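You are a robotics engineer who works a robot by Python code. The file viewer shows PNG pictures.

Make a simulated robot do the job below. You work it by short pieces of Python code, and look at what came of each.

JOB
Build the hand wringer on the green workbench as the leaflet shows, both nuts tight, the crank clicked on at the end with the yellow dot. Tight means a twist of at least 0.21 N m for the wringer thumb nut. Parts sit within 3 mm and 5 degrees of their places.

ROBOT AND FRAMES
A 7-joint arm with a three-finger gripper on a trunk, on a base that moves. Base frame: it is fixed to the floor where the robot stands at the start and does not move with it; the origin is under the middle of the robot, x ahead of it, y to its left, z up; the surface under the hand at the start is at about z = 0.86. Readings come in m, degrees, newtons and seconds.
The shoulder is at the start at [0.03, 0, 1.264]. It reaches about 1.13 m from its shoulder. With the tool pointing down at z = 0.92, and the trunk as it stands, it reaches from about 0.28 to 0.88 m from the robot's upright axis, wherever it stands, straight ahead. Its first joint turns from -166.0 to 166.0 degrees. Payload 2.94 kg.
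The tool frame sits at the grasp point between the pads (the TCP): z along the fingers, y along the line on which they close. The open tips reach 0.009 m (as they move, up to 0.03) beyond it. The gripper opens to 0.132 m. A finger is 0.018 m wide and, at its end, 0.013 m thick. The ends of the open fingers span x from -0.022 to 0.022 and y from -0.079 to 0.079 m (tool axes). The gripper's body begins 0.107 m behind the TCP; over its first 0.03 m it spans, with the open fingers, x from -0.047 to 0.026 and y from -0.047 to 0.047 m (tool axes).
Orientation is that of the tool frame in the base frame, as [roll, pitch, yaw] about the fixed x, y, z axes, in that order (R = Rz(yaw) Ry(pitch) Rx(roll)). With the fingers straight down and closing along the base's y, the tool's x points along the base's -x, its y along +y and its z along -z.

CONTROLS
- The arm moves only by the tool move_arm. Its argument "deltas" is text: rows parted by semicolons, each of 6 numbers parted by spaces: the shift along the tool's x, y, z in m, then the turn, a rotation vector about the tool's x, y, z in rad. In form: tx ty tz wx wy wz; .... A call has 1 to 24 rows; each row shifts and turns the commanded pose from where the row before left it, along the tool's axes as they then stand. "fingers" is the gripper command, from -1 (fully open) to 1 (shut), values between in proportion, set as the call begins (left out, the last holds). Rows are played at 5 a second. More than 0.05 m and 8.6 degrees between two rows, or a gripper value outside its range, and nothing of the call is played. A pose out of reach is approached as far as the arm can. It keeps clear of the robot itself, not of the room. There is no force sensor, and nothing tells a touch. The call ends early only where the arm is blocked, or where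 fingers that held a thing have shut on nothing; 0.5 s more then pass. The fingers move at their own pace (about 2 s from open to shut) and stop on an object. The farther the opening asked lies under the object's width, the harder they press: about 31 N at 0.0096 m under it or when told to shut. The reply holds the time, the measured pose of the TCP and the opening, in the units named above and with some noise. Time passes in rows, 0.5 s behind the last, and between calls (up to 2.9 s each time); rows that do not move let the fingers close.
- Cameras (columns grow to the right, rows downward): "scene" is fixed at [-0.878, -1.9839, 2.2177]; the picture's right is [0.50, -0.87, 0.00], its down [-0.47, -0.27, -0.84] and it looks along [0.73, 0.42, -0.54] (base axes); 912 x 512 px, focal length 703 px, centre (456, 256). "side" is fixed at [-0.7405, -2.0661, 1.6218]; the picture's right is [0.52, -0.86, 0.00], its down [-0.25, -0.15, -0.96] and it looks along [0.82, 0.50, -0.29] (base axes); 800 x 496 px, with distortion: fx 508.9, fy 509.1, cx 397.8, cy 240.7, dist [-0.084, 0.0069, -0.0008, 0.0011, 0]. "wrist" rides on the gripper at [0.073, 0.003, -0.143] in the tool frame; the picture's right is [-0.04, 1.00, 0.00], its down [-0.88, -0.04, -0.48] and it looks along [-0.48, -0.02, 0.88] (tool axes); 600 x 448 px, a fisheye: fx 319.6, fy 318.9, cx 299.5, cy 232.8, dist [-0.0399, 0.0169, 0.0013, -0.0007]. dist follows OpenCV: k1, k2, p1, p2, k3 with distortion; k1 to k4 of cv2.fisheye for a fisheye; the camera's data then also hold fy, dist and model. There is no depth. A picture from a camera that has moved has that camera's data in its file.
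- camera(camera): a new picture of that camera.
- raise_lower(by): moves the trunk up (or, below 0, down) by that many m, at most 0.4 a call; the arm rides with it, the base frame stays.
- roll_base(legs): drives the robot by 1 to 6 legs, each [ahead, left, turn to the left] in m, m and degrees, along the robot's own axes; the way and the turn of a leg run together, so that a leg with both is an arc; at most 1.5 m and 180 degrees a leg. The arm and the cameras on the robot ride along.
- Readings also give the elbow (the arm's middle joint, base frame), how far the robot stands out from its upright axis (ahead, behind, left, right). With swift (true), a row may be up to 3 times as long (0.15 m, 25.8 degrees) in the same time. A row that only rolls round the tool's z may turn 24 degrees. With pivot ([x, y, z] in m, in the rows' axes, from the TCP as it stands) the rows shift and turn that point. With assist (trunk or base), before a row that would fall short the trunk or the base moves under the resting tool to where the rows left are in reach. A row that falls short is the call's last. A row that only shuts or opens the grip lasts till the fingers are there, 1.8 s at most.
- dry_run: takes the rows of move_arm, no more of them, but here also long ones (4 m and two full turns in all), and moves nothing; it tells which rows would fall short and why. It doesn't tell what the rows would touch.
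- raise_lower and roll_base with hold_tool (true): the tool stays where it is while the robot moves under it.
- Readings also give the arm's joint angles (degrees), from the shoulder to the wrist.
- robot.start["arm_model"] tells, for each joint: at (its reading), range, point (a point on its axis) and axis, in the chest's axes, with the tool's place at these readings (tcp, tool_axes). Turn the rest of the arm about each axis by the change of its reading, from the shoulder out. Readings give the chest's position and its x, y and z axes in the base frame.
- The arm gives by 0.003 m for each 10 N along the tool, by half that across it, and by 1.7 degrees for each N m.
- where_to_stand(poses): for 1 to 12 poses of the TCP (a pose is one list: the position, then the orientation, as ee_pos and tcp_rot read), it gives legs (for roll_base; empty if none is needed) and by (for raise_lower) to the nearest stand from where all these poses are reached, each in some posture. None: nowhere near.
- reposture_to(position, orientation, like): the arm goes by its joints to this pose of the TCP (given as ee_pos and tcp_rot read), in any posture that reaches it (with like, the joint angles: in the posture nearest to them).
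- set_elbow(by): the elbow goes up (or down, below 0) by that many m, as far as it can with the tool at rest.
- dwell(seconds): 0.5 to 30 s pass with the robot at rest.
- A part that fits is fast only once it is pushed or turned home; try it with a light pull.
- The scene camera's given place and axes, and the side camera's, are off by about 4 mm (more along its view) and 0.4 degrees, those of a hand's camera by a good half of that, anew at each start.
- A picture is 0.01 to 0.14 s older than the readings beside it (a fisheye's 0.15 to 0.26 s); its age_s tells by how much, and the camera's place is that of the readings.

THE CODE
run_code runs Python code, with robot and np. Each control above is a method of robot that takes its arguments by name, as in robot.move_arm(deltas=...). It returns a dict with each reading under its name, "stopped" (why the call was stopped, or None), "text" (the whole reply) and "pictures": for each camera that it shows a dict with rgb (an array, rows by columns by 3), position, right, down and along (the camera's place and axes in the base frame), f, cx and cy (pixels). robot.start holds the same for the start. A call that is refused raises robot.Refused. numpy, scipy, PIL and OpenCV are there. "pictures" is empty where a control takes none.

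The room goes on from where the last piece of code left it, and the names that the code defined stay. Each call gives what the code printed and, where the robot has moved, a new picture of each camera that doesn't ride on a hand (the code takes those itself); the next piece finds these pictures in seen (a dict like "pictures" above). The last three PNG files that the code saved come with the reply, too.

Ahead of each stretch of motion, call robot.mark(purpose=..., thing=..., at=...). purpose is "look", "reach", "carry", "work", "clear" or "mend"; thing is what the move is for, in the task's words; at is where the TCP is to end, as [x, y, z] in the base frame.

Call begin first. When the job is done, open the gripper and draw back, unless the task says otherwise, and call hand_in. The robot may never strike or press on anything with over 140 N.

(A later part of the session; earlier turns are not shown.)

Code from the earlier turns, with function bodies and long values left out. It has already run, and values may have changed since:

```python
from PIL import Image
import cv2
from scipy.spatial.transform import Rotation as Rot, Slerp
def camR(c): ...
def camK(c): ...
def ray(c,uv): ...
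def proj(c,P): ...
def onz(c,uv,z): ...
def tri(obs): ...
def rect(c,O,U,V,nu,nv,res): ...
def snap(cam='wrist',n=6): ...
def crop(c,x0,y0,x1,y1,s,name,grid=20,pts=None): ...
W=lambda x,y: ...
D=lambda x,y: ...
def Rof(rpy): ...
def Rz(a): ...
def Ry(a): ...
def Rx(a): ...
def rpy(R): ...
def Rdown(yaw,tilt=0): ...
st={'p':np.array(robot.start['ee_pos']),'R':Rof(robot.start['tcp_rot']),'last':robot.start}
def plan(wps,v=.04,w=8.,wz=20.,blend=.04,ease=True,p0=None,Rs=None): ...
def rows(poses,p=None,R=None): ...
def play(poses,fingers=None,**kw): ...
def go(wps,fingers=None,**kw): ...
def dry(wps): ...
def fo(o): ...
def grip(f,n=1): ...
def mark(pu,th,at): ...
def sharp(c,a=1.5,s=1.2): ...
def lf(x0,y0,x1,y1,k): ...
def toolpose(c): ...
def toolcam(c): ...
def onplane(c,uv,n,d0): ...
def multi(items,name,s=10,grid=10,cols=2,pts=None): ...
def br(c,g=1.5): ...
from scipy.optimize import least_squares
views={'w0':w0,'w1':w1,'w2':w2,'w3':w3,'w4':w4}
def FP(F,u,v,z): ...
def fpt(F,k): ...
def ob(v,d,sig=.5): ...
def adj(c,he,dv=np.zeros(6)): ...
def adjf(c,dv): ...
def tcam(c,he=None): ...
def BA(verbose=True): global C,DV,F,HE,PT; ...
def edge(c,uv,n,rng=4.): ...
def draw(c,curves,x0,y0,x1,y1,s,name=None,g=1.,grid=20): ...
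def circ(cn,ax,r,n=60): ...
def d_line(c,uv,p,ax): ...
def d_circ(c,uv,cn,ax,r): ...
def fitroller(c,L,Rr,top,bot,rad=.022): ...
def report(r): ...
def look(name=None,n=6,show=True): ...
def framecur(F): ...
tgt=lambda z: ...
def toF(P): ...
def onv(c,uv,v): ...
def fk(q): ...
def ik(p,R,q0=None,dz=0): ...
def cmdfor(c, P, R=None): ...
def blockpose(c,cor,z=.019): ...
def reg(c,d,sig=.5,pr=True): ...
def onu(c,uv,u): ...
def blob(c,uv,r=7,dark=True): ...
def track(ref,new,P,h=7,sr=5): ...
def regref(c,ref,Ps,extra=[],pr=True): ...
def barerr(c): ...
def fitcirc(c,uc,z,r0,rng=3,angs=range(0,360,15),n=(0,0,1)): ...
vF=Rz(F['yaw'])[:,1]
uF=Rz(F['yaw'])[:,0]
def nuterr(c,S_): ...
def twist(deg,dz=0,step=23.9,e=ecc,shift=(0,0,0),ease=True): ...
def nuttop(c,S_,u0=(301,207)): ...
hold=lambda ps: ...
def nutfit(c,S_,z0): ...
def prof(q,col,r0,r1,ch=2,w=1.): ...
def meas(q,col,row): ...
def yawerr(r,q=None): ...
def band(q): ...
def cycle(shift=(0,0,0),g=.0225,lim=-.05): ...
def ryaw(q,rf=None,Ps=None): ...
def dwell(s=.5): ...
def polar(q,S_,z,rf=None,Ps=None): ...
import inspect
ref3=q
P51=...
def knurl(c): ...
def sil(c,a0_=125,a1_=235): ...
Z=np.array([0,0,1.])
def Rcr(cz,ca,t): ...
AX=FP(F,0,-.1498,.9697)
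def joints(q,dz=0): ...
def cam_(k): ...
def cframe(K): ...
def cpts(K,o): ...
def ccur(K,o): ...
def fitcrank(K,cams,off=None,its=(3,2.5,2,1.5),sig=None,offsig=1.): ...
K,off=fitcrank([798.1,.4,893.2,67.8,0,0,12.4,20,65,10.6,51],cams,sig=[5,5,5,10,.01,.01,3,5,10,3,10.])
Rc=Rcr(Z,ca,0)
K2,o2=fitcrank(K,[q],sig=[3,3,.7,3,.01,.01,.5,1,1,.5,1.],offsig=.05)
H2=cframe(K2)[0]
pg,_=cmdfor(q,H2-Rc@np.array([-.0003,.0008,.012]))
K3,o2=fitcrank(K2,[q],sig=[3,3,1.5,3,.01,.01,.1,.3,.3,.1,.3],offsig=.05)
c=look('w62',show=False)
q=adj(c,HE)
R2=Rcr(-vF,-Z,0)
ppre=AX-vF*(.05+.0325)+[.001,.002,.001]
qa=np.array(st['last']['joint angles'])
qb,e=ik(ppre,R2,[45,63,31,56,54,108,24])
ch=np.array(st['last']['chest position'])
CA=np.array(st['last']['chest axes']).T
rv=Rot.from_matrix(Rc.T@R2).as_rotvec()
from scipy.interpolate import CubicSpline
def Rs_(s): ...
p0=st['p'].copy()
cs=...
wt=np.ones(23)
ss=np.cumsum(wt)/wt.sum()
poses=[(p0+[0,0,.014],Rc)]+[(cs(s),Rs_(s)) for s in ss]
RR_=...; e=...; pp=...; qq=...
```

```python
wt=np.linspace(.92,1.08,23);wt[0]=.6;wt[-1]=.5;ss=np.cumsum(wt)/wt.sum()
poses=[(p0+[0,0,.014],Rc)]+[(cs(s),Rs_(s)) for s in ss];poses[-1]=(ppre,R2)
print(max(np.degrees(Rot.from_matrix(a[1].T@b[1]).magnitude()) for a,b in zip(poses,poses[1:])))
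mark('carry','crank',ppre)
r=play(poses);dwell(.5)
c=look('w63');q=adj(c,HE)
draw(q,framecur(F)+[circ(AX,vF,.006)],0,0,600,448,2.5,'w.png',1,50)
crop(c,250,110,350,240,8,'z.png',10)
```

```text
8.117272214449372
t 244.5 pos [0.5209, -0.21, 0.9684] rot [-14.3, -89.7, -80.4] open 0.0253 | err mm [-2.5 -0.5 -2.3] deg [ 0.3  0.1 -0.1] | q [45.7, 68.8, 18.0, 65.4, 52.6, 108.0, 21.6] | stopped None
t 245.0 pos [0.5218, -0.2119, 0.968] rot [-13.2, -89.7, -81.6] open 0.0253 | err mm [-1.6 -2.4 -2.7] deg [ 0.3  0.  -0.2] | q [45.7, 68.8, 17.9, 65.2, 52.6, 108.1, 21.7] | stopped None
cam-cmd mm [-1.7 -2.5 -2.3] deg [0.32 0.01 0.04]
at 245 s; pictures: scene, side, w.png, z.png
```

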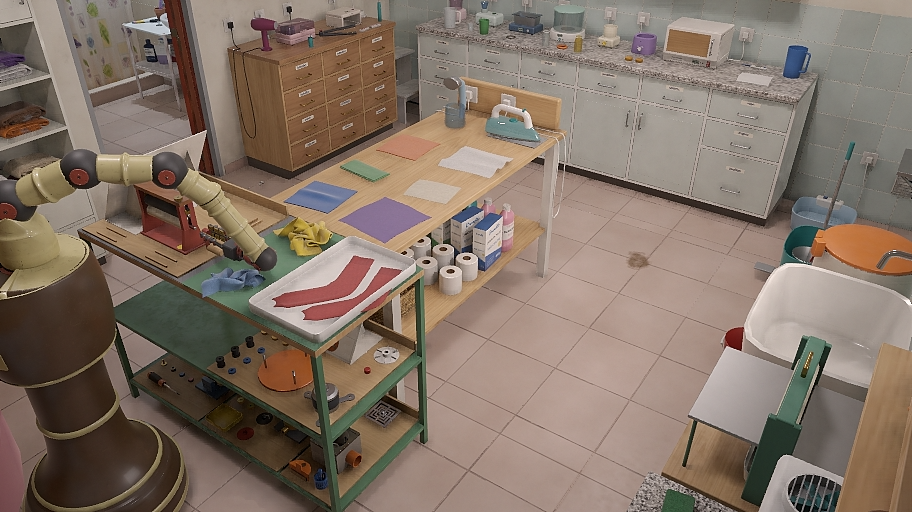

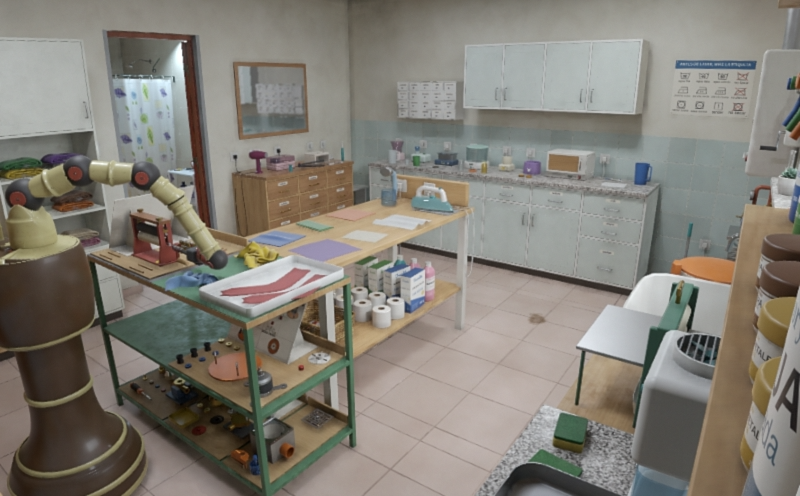

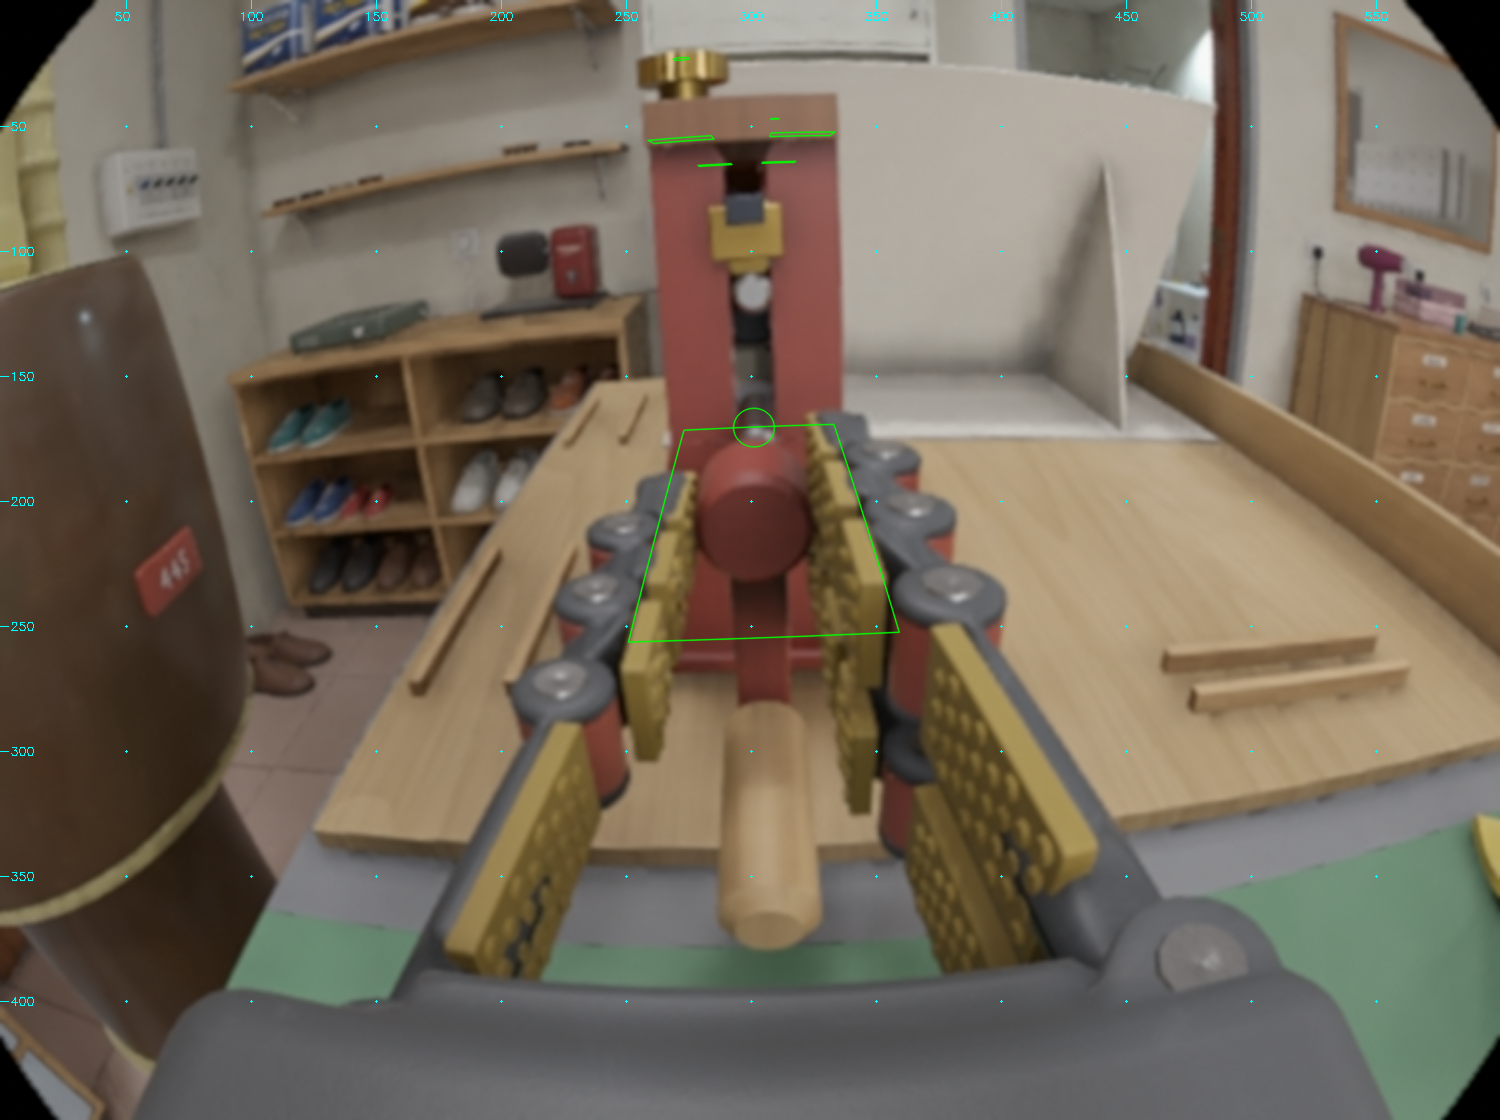

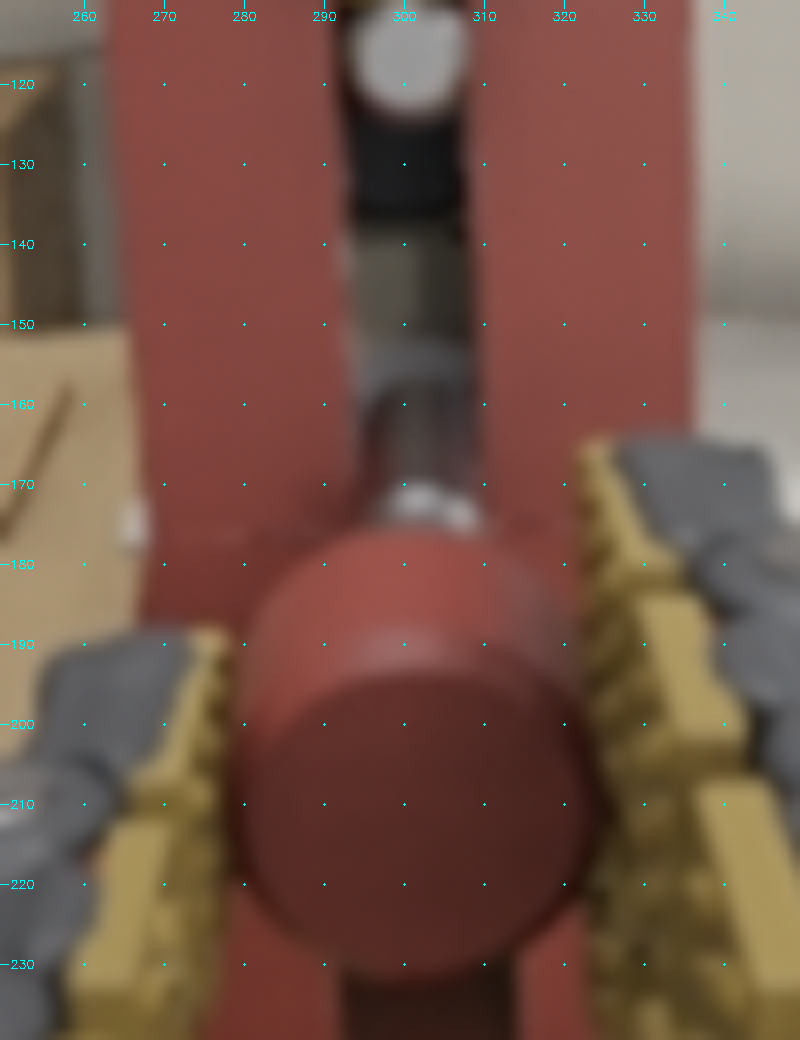

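```python
print(F);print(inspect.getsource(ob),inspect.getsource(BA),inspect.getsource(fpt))
crop(br(c,1.2),240,10,360,190,7,'z0.png',10);crop(br(c,1.5),250,140,360,290,8,'z.png',10)
for k in PT: print(k,np.round(PT[k],4),np.round(proj(q,PT[k]),1))
```

```text
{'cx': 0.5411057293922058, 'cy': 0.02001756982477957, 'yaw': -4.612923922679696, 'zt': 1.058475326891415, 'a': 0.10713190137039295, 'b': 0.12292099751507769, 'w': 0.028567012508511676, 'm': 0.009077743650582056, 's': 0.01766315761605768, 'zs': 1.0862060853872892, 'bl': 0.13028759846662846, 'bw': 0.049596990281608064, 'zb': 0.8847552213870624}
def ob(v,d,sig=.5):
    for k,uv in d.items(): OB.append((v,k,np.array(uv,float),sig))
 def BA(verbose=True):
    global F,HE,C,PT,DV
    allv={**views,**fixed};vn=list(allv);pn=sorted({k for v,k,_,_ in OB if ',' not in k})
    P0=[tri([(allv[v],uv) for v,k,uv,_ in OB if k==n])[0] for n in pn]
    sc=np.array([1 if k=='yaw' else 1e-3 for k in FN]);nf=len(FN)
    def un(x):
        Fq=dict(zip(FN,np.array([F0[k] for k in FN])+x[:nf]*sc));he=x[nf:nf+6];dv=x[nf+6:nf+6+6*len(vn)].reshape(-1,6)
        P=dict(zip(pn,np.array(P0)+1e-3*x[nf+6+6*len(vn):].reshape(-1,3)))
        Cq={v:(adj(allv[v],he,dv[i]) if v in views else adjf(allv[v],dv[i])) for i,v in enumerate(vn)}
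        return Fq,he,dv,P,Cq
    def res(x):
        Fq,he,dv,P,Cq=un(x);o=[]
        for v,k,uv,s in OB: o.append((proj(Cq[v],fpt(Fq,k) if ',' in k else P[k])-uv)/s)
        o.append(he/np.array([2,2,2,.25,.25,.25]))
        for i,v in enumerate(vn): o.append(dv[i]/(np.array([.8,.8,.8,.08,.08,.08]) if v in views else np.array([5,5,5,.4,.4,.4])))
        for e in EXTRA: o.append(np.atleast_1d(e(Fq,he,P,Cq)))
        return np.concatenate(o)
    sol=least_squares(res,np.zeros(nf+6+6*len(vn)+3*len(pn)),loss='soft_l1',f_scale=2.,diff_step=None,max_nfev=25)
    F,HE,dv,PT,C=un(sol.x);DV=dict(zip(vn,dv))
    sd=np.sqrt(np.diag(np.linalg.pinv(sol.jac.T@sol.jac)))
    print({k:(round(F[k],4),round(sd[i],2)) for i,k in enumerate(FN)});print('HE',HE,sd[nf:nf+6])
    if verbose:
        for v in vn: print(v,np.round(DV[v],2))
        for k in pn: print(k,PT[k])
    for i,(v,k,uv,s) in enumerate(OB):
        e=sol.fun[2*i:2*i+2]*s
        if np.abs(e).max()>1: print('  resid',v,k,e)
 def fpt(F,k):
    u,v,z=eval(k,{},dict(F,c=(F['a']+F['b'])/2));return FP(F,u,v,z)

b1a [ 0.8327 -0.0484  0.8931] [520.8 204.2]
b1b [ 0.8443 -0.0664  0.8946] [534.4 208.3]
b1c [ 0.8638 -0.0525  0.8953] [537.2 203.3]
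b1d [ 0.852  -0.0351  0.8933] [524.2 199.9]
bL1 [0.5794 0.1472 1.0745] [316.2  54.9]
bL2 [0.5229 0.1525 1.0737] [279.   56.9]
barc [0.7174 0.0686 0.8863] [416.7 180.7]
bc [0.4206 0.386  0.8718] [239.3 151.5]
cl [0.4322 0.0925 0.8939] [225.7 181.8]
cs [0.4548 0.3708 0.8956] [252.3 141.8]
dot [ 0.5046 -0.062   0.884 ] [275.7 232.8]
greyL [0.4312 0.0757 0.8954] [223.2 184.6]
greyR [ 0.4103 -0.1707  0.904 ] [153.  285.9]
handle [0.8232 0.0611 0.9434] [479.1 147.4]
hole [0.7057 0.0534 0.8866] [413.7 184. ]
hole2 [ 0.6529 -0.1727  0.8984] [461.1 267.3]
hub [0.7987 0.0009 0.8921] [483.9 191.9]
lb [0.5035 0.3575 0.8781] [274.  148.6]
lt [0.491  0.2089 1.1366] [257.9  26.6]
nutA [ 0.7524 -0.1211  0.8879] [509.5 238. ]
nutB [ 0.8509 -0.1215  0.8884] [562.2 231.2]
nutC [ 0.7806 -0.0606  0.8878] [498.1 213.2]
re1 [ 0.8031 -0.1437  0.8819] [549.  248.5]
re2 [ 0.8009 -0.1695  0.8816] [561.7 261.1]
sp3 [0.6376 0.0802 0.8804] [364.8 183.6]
at 245 s; pictures: z0.png, z.png
```

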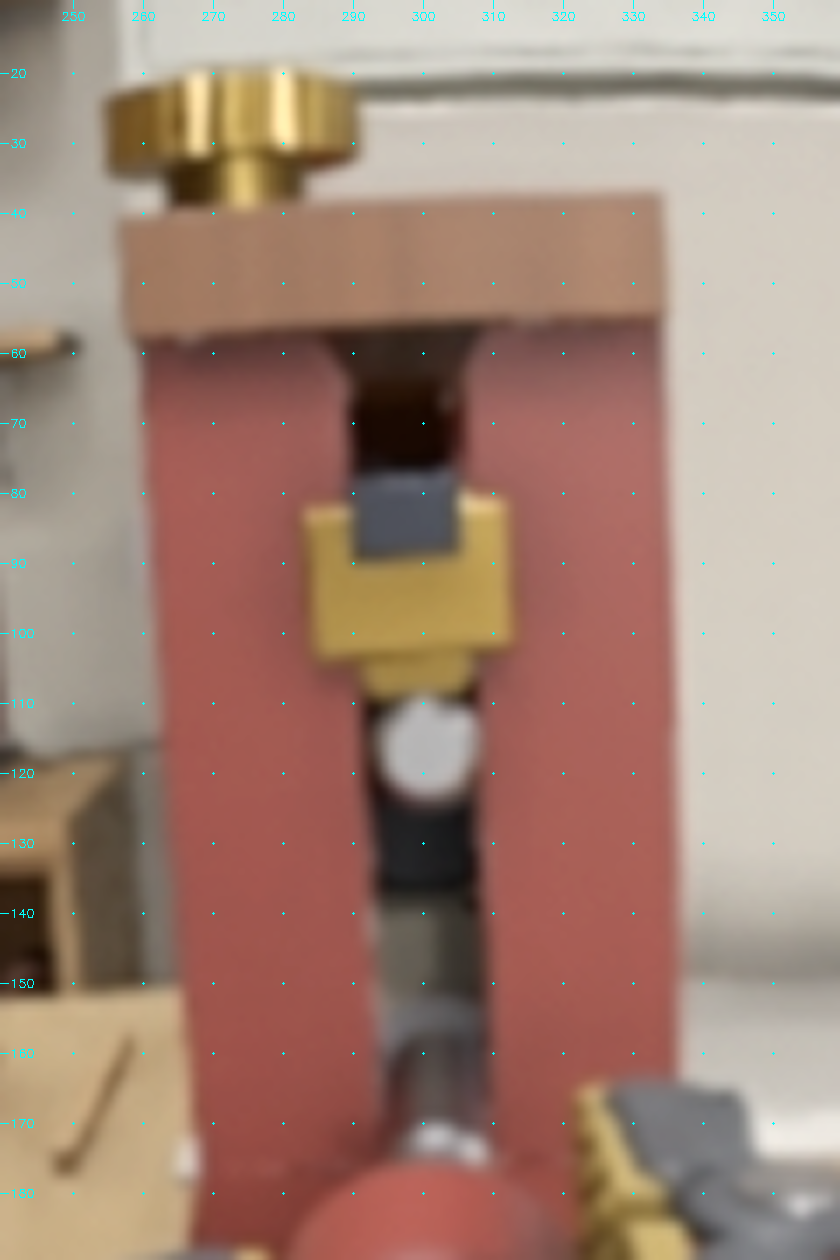

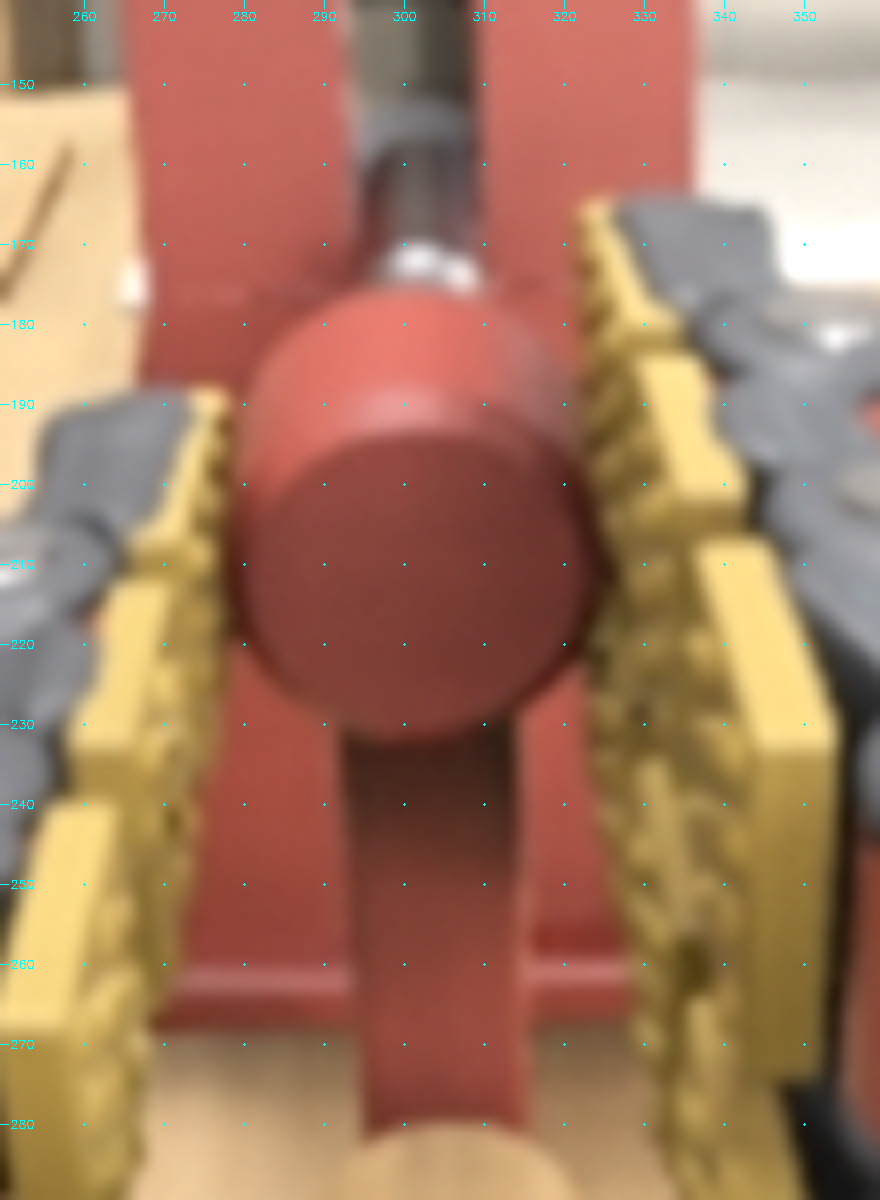

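```python
def pv(uv,v): return np.round(toF(onplane(q,uv,vF,vF@FP(F,0,v,0))),4)
for n,uv,v in [('upper axle c',(300.5,116.5),-.128),('nip',(300.5,137.5),-.104),('collar top',(301.5,152),-.104),('axle root top',(301.6,156.7),-.106),('axle end top',(302,169.7),-.1485),('bar top',(296,38),-.13),('bar bot',(296,56),-.13),('barL',(257,49),-.13),('barR',(334.5,46),-.13),('nut top',(273,19.5),-.129),('base top',(285,263),-.13),('base bot',(285,268),-.13),('slotL',(292.5,140),-.123),('slotR',(309,140),-.123),('postL',(265,140),-.123),('postR',(336.7,140),-.123),('slot bottom',(280,176.5),-.123),('blockTL',(283,82),-.131),('blockBR',(313,102),-.131)]:
    print(n,pv(uv,v))
print(toF(q['position']),toF(q['tp']))
def axcur(o,z,ve=-.15,u=0,r=.006):
    A0=FP(F,u,-.123,z);A1=FP(F,u,ve,z);n=np.cross(vF,o-A1);n/=np.linalg.norm(n);return [[A0+n*r,A1+n*r],[A0-n*r,A1-n*r],circ(A1,vF,r)]
ims=[]
for z in (.9697,.965):
    row=[]
    for k in (ref3,regref(views['w52'],ref3,P51,pr=False),adj(views['w56'],HE)):
        u=proj(k,AX).round().astype(int);row.append(draw(k,axcur(k['position'],z),u[0]-25,u[1]-20,u[0]+25,u[1]+20,10))
    ims.append(np.hstack(row))
Image.fromarray(np.vstack(ims)).save('z.png')
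```

```text
upper axle c [ 0.0012 -0.128   1.0075]
nip [ 0.0002 -0.104   0.9859]
collar top [ 0.0005 -0.104   0.9728]
axle root top [ 0.0005 -0.106   0.9691]
axle end top [ 0.0007 -0.1485  0.97  ]
bar top [ 0.0006 -0.13    1.0701]
bar bot [-0.     -0.13    1.0556]
barL [-0.0287 -0.13    1.0634]
barR [ 0.0288 -0.13    1.063 ]
nut top [-0.0157 -0.129   1.0865]
base top [-0.0187 -0.13    0.8762]
base bot [-0.0191 -0.13    0.8705]
slotL [-0.0061 -0.123   0.9878]
slotR [ 0.0071 -0.123   0.9872]
postL [-0.0281 -0.123   0.9891]
postR [ 0.0293 -0.123   0.9866]
slot bottom [-0.018  -0.123   0.9572]
blockTL [-0.0106 -0.131   1.0356]
blockBR [ 0.0111 -0.131   1.0189]
[ 0.0026 -0.3756  1.0386] [-0.0007 -0.2328  0.9684]
at 245 s; pictures: z.png
```

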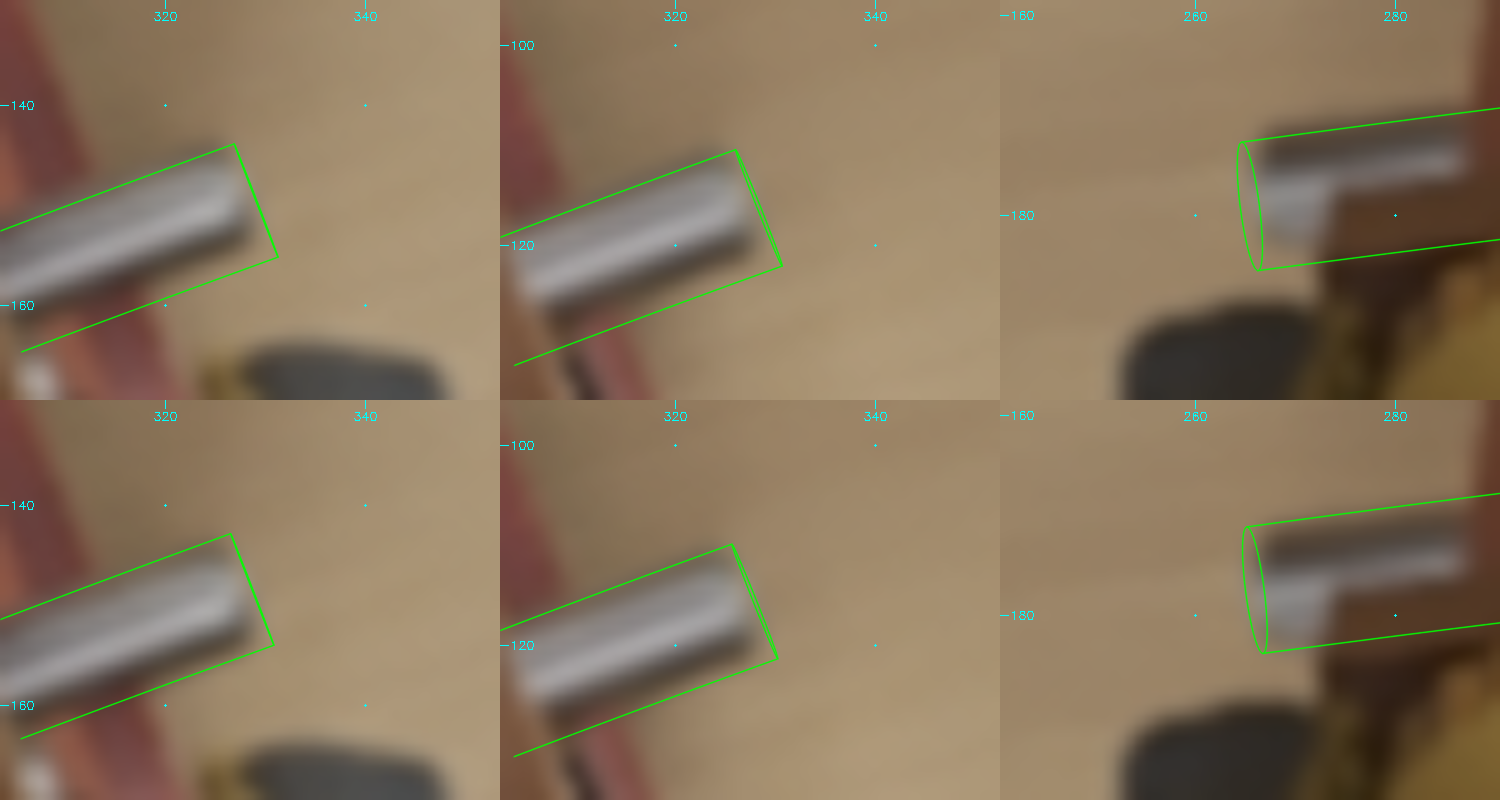

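```python
ref5=q
AX2=FP(F,.0007,-.1488,.9643)
def ucam(c):   # camera in an upright copy of the tool frame (z flipped, x flipped)
    t=tcam(c);M=np.diag([-1,1,-1.]);d=dict(t)
    for k in ('position','right','down','along'): d[k]=M@t[k]
    return d
Kh0=[-.4,.8,-12.4,0,0,0,12.9,19.1,64.8,10.9,51.1]
for k in ('w61','w62','w63'): Kh,_=fitcrank(Kh0,[ucam(views[k])],sig=[3,3,.5,3,3,3,.05,.1,.1,.05,.1],offsig=.05,its=(2,1.5))
hq=np.array([.0004,.0007,.0324])
def huberr(q):
    e=toF(q['tp']+q['tR']@hq)-toF(AX2);print('socket mouth - axle end (u,v,z) mm',np.round(e*1e3,2),'axis deg (u,z)',np.round(np.degrees([q['tR'][:,2]@uF,q['tR'][2,2]]),2));return e
huberr(q)
def trackp(ref,new,P,n,h=7,sr=5):
    u0=proj(new,P);k=4;g=np.arange(-h*k,h*k+1)/k;G=np.arange(-(h+sr)*k,(h+sr)*k+1)/k
    X,Y=np.meshgrid(u0[0]+g,u0[1]+g);Q=onplane(new,np.c_[X.ravel(),Y.ravel()],n,n@P);m=proj(ref,Q).reshape(X.shape+(2,)).astype(np.float32)
    T=cv2.remap(ref['rgb'].astype(np.float32),m[...,0],m[...,1],cv2.INTER_CUBIC)
    X,Y=np.meshgrid(u0[0]+G,u0[1]+G);I=cv2.remap(new['rgb'].astype(np.float32),X.astype(np.float32),Y.astype(np.float32),cv2.INTER_CUBIC)
    M=cv2.matchTemplate(I,T,cv2.TM_CCOEFF_NORMED);j,i=np.unravel_index(M.argmax(),M.shape)
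    if 0<i<M.shape[1]-1 and 0<j<M.shape[0]-1: return u0+np.array([i,j])/k-sr,M[j,i]
    return u0,0
def Pv(uv,v): return (onplane(ref5,uv,vF,vF@FP(F,0,v,0)),vF)
PF=[Pv((300.5,116.5),-.128),Pv((283,82),-.131),Pv((313,102),-.131),Pv((285,104),-.131),Pv((312,80.5),-.131),Pv((334.5,37),-.13),Pv((257,40),-.13),Pv((273,27),-.122),Pv((297,61),-.123)]
PB=[(onz(ref5,W(*d),z),Z) for d,z in [((1168,660),.877),((1196,698),.877),((1372,642),.877),((1405,670),.877),((418,685),.877),((497,555),.877),((320,832),.873),((1124,425),.876),((628,438),.877),((570,442),.877)]]
def regp(c,Ps,ref=None,pr=True):
    q=adj(c,HE);o=[]
    for P,n in Ps:
        u=proj(q,P)
        if not(8<u[0]<590 and 8<u[1]<438): continue
        uv,s=trackp(ref or ref5,q,P,n)
        if s>.88: o.append((P,uv))
    A_=np.array([x[0] for x in o]);B_=np.array([x[1] for x in o])
    s=least_squares(lambda x:np.r_[((proj(adj(c,HE,x),A_)-B_)/.3).ravel(),x/np.array([1.2,1.2,1.2,.12,.12,.12])],np.zeros(6),loss='soft_l1');q=adj(c,HE,s.x)
    if pr: print('n',len(o),'reg',np.round(s.x,2),'res',np.round(s.fun[:-6]*.3,1),'real-cmd',np.round((q['tp']-q['cp'])*1e3,1))
    return q
R3=Rx(-.3)@R2
pc,_=cmdfor(q,AX2-vF*.006-R2@hq)
mark('carry','crank',pc)
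r=go([(pc,R3)],v=.014);dwell(.5)
c=look('w64');q=regp(c,PF+PB);huberr(q);huberr(regp(c,PF))
```

```text
[ -0.5   0.8 -12.5   0.2  -0.5  -0.1  12.9  19.1  64.8  10.9  51.1] [[-0.0, -0.0]] rms 0.17542379442597555
[ -0.9   0.8 -11.9   0.1  -0.2   0.1  13.   19.1  64.8  10.9  51.1] [[0.0, 0.0]] rms 0.16090190805312277
[ -1.2   0.5 -11.6   0.6   0.    0.2  13.   19.1  64.8  10.9  51.1] [[0.0, 0.0]] rms 0.18432830937392763
socket mouth - axle end (u,v,z) mm [ -0.69 -51.64   4.67] axis deg (u,z) [-0.04  0.32]
t 246.5 pos [0.5259, -0.1655, 0.9626] rot [110.0, -89.8, 155.3] open 0.0253 | err mm [-1.9 -1.4 -3.6] deg [ 0.2 -0.2 -0.1] | q [42.5, 65.8, 20.5, 69.7, 54.6, 104.3, 18.9] | stopped None
t 247.0 pos [0.5263, -0.1657, 0.9642] rot [114.0, -89.9, 151.3] open 0.0253 | err mm [-1.5 -1.6 -2. ] deg [ 0.3 -0.1 -0.1] | q [42.5, 65.9, 20.4, 69.6, 54.6, 104.3, 19.0] | stopped None
cam-cmd mm [-1.7 -0.6 -1.9] deg [ 0.19 -0.21 -0.01]
n 18 reg [ 0.59 -2.04  0.21 -0.09 -0.03  0.16] res [ 0.1  0.1  0.3 -0.  -0.1 -0.   0.3 -0.  -0.  -1.3 -0.5  0.4  0.8  0.8 -1.3  1.2  0.4 -0.2  0.   0.  -0.   0.3  0.4 -0.5 -0.4  0.2  0.1 -0.1 -3.   0.1 -0.3
 -0.1  0.  -0.2 -0.1 -0.2] real-cmd [-1.1 -2.6 -1.7]
socket mouth - axle end (u,v,z) mm [ 0.5  -6.08  0.48] axis deg (u,z) [-0.15 -0.17]
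n 8 reg [ 0.61 -0.04  0.03 -0.03 -0.04 -0.01] res [ 0.1  0.3  0.  -0.2  0.   0.1  0.   0.1  0.  -1.5 -0.1 -0.2  0.4  0.  -1.4  0.8] real-cmd [-1.1 -0.6 -1.9]
socket mouth - axle end (u,v,z) mm [ 0.45 -4.08  0.34] axis deg (u,z) [ 0.02 -0.11]
at 247 s; pictures: scene, side, w.png
```

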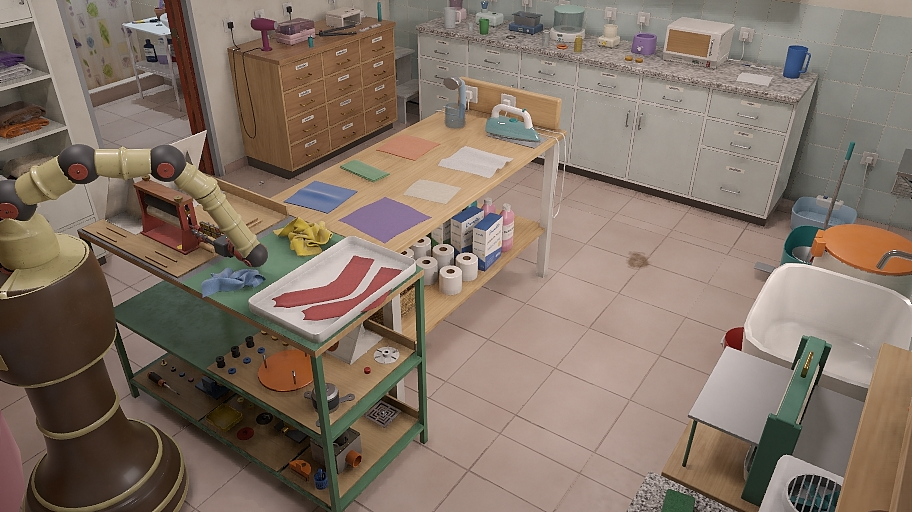

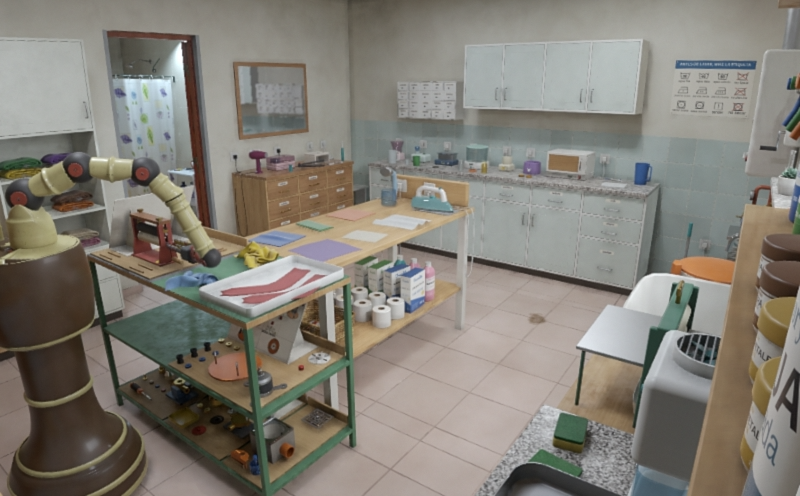

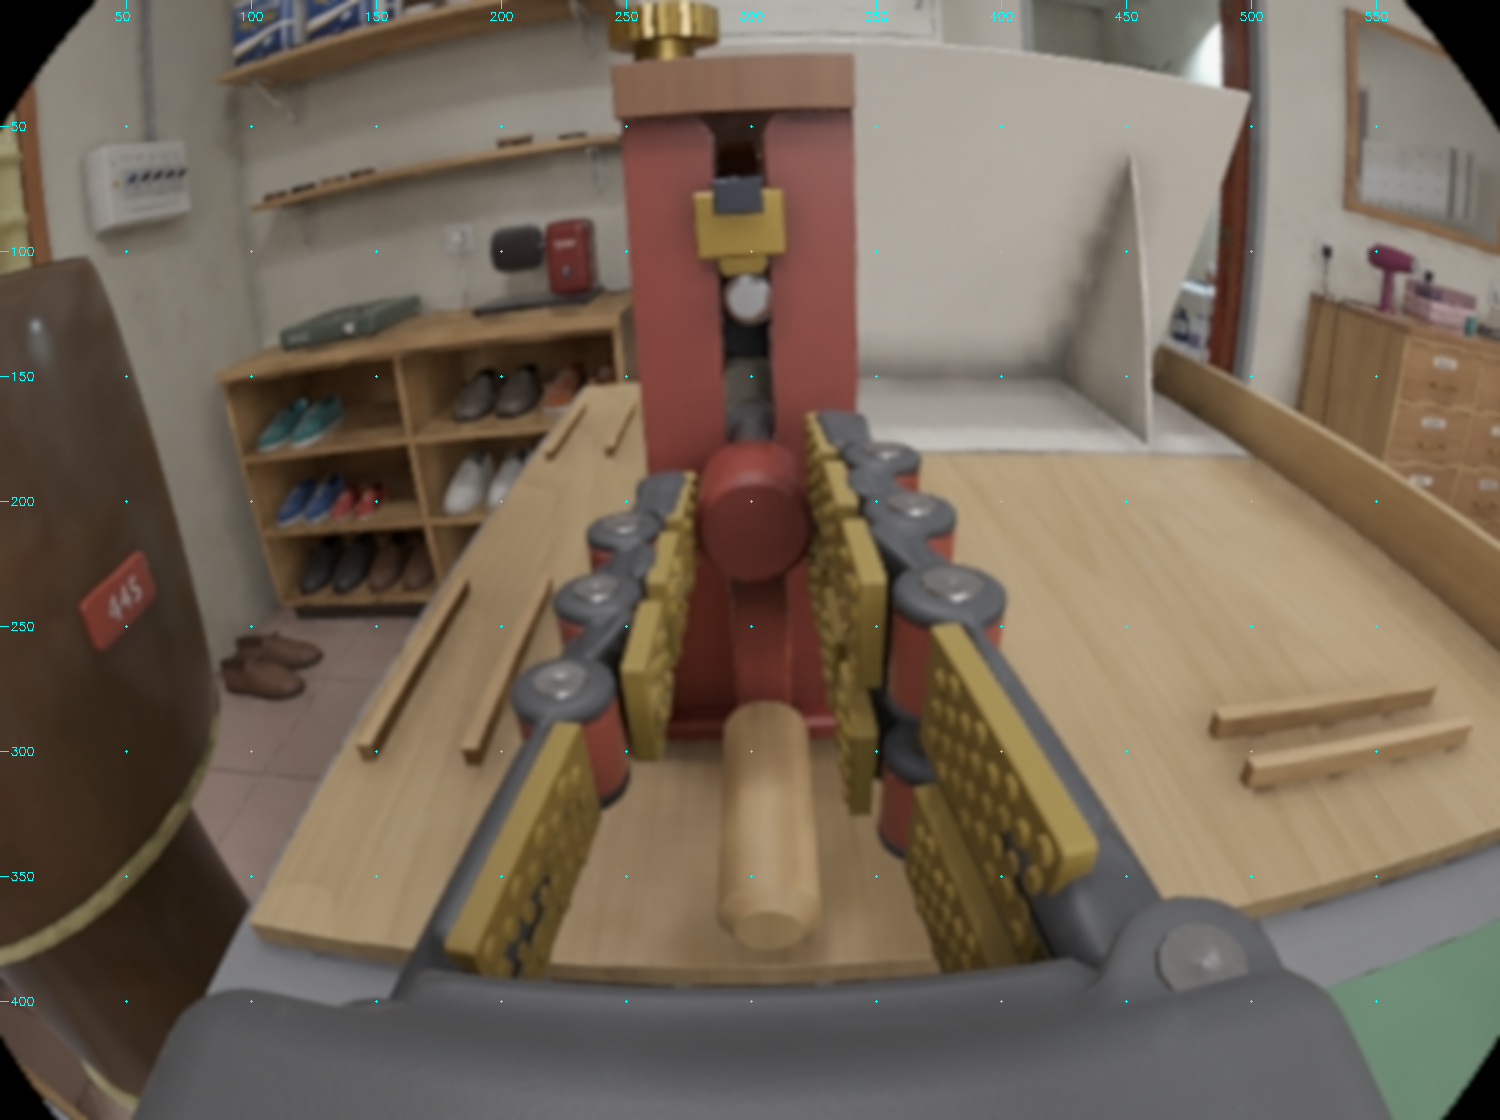

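```python
for n,uv,v in [('upper axle c',W(748,299),-.128),('nip',W(748,357),-.104),('collar top',W(750,402),-.104)]: print(n,pv(uv,v))
q64=q
p=st['p']-uF*.0005+[0,0,-.0005]+vF*.013
mark('work','crank',p+vF*.01)
r=go([(st['p']-uF*.0005+[0,0,-.0005]+vF*.002,R3),(p,R3)],v=.003)
c=look('w65');q=regp(c,PF+PB);huberr(q)
Kh,_=fitcrank(Kh,[ucam(c)],sig=[3,3,3,3,3,3,.05,.1,.1,.05,.1],offsig=.05,its=(3,2,1.5))
```

```text
upper axle c [ 0.0013 -0.128   1.007 ]
nip [ 0.0003 -0.104   0.9865]
collar top [ 0.0004 -0.104   0.9728]
t 248.6 pos [0.5275, -0.1526, 0.9626] rot [123.6, -89.8, 141.7] open 0.0253 | err mm [-0.8 -1.5 -3.1] deg [ 0.2 -0.2 -0.1] | q [41.6, 65.1, 21.1, 70.7, 55.2, 103.4, 18.3] | stopped None
cam-cmd mm [-1.5 -2.1 -2.2] deg [ 0.15 -0.16  0.  ]
n 15 reg [ 0.16  0.29  0.06 -0.08 -0.01  0.15] res [-0.  -0.2  0.2  0.   0.   0.1  0.2  0.3  0.   0.  -0.4  0.6  0.2 -0.2  0.1  0.1  0.1 -0.1 -0.  -0.1 -0.1  0.1 -3.1  0.1 -0.4  0.  -0.1 -0.   0.1 -0.3] real-cmd [-1.3 -1.8 -2.1]
socket mouth - axle end (u,v,z) mm [-0.24  7.68 -0.42] axis deg (u,z) [-0.15 -0.22]
[ -1.    0.5 -11.1   0.6   0.5   0.4  13.1  19.1  64.8  11.   51.1] [[0.0, 0.0]] rms 0.15017033532069993
at 249 s; pictures: scene, side, w.png
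```

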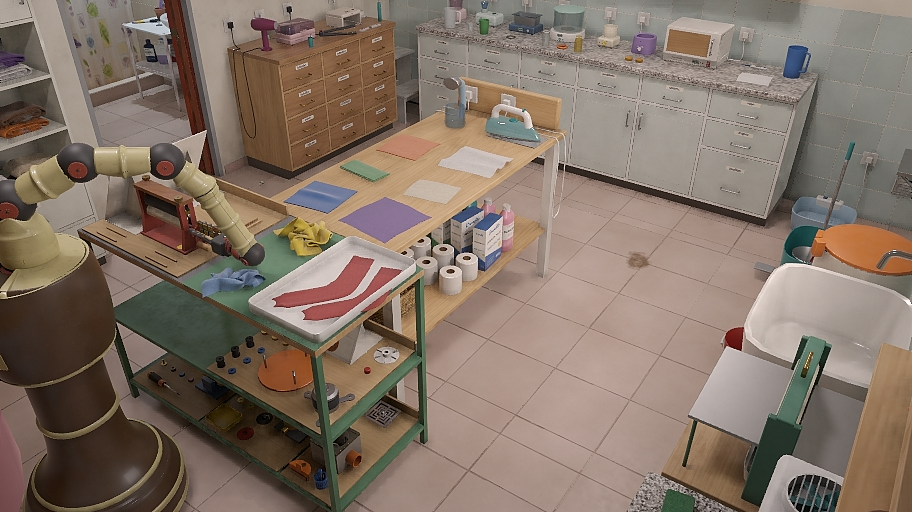

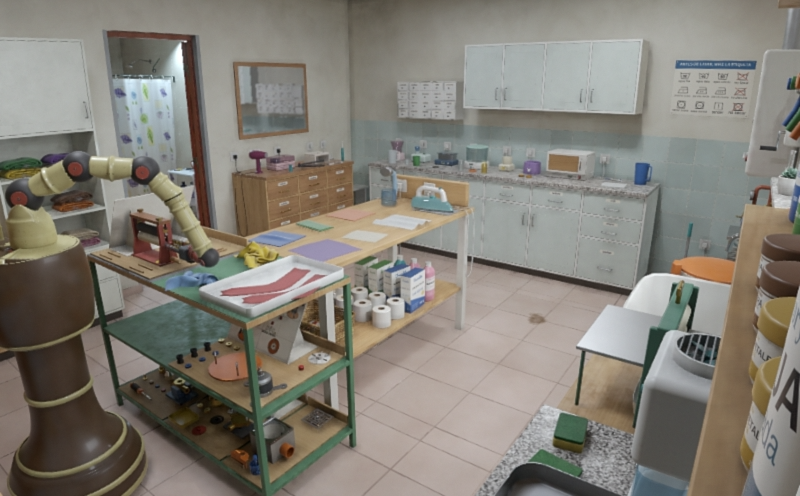

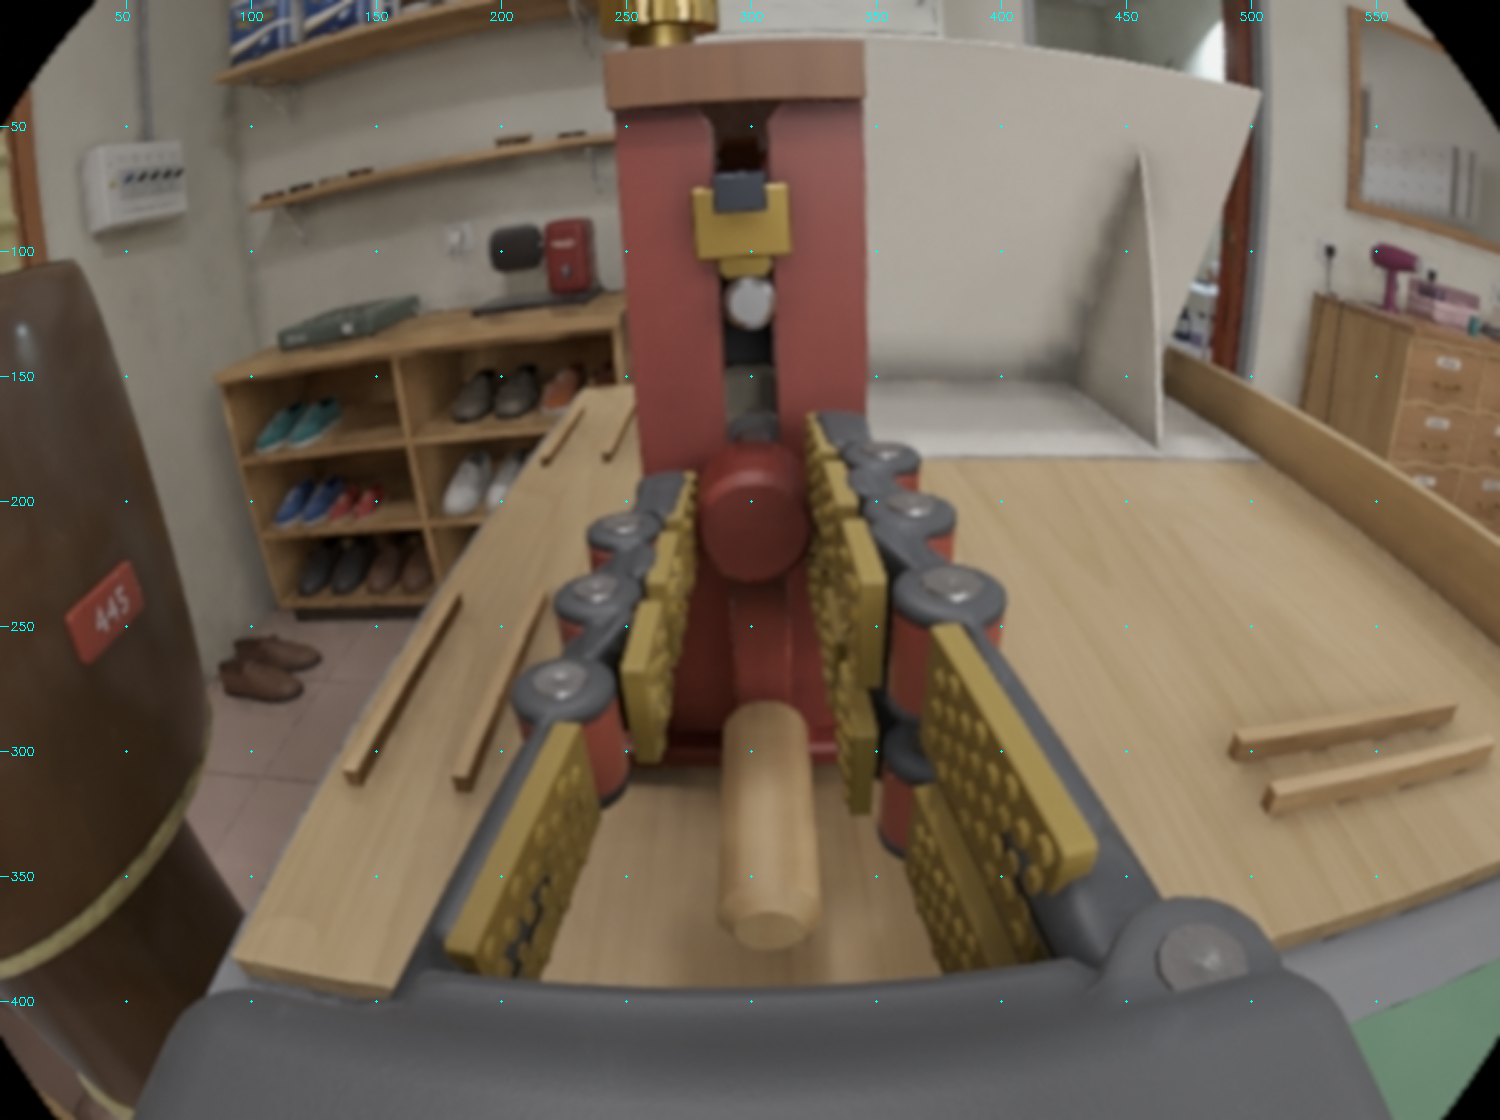

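```python
ref6=q
def status(name):
    global q,c,Kh
    c=look(name);qb_=regp(c,PB,ref6,pr=False);q=regp(c,PF+PB,ref6,pr=False)
    print('board-only real-cmd',np.round((qb_['tp']-c['cp'])*1e3,1));huberr(qb_);huberr(q)
    print('frame px',[np.round(trackp(ref6,qb_,P,n)[0]-proj(qb_,P),1).tolist() for P,n in PF[:7]])
    Kh,_=fitcrank(Kh,[ucam(c)],sig=[3,3,3,3,3,3,.005,.01,.01,.005,.01],offsig=.05,its=(3,2,1.5))
p=st['p']+vF*.014
mark('work','crank',p)
r=go([(p,R3)],v=.003);status('w66')
```

```text
t 249.9 pos [0.5277, -0.1463, 0.9636] rot [155.5, -89.5, 109.9] open 0.0253 | err mm [-1.7 -9.2 -2.1] deg [-0.2 -0.2  0. ] | q [40.9, 64.3, 21.6, 71.6, 55.6, 102.5, 17.9] | stopped None
cam-cmd mm [ -1.8 -10.1  -0.5] deg [-0.08 -0.1   0.12]
board-only real-cmd [ -1.5 -11.2  -2.2]
socket mouth - axle end (u,v,z) mm [ 0.15 12.33 -0.64] axis deg (u,z) [-0.39 -0.45]
socket mouth - axle end (u,v,z) mm [ 0.15 12.22 -0.55] axis deg (u,z) [-0.38 -0.44]
frame px [[-0.2, 0.0], [0.5, 0.0], [0.0, 0.0], [-0.2, 0.0], [0.0, 0.5], [0.0, 0.2], [0.0, 0.5]]
[ -0.9   0.6 -11.1   0.5   0.7   0.2  13.1  19.1  64.8  11.   51.1] [[0.0, -0.0]] rms 0.17852421250138265
at 250 s; pictures: scene, side, w.png
```

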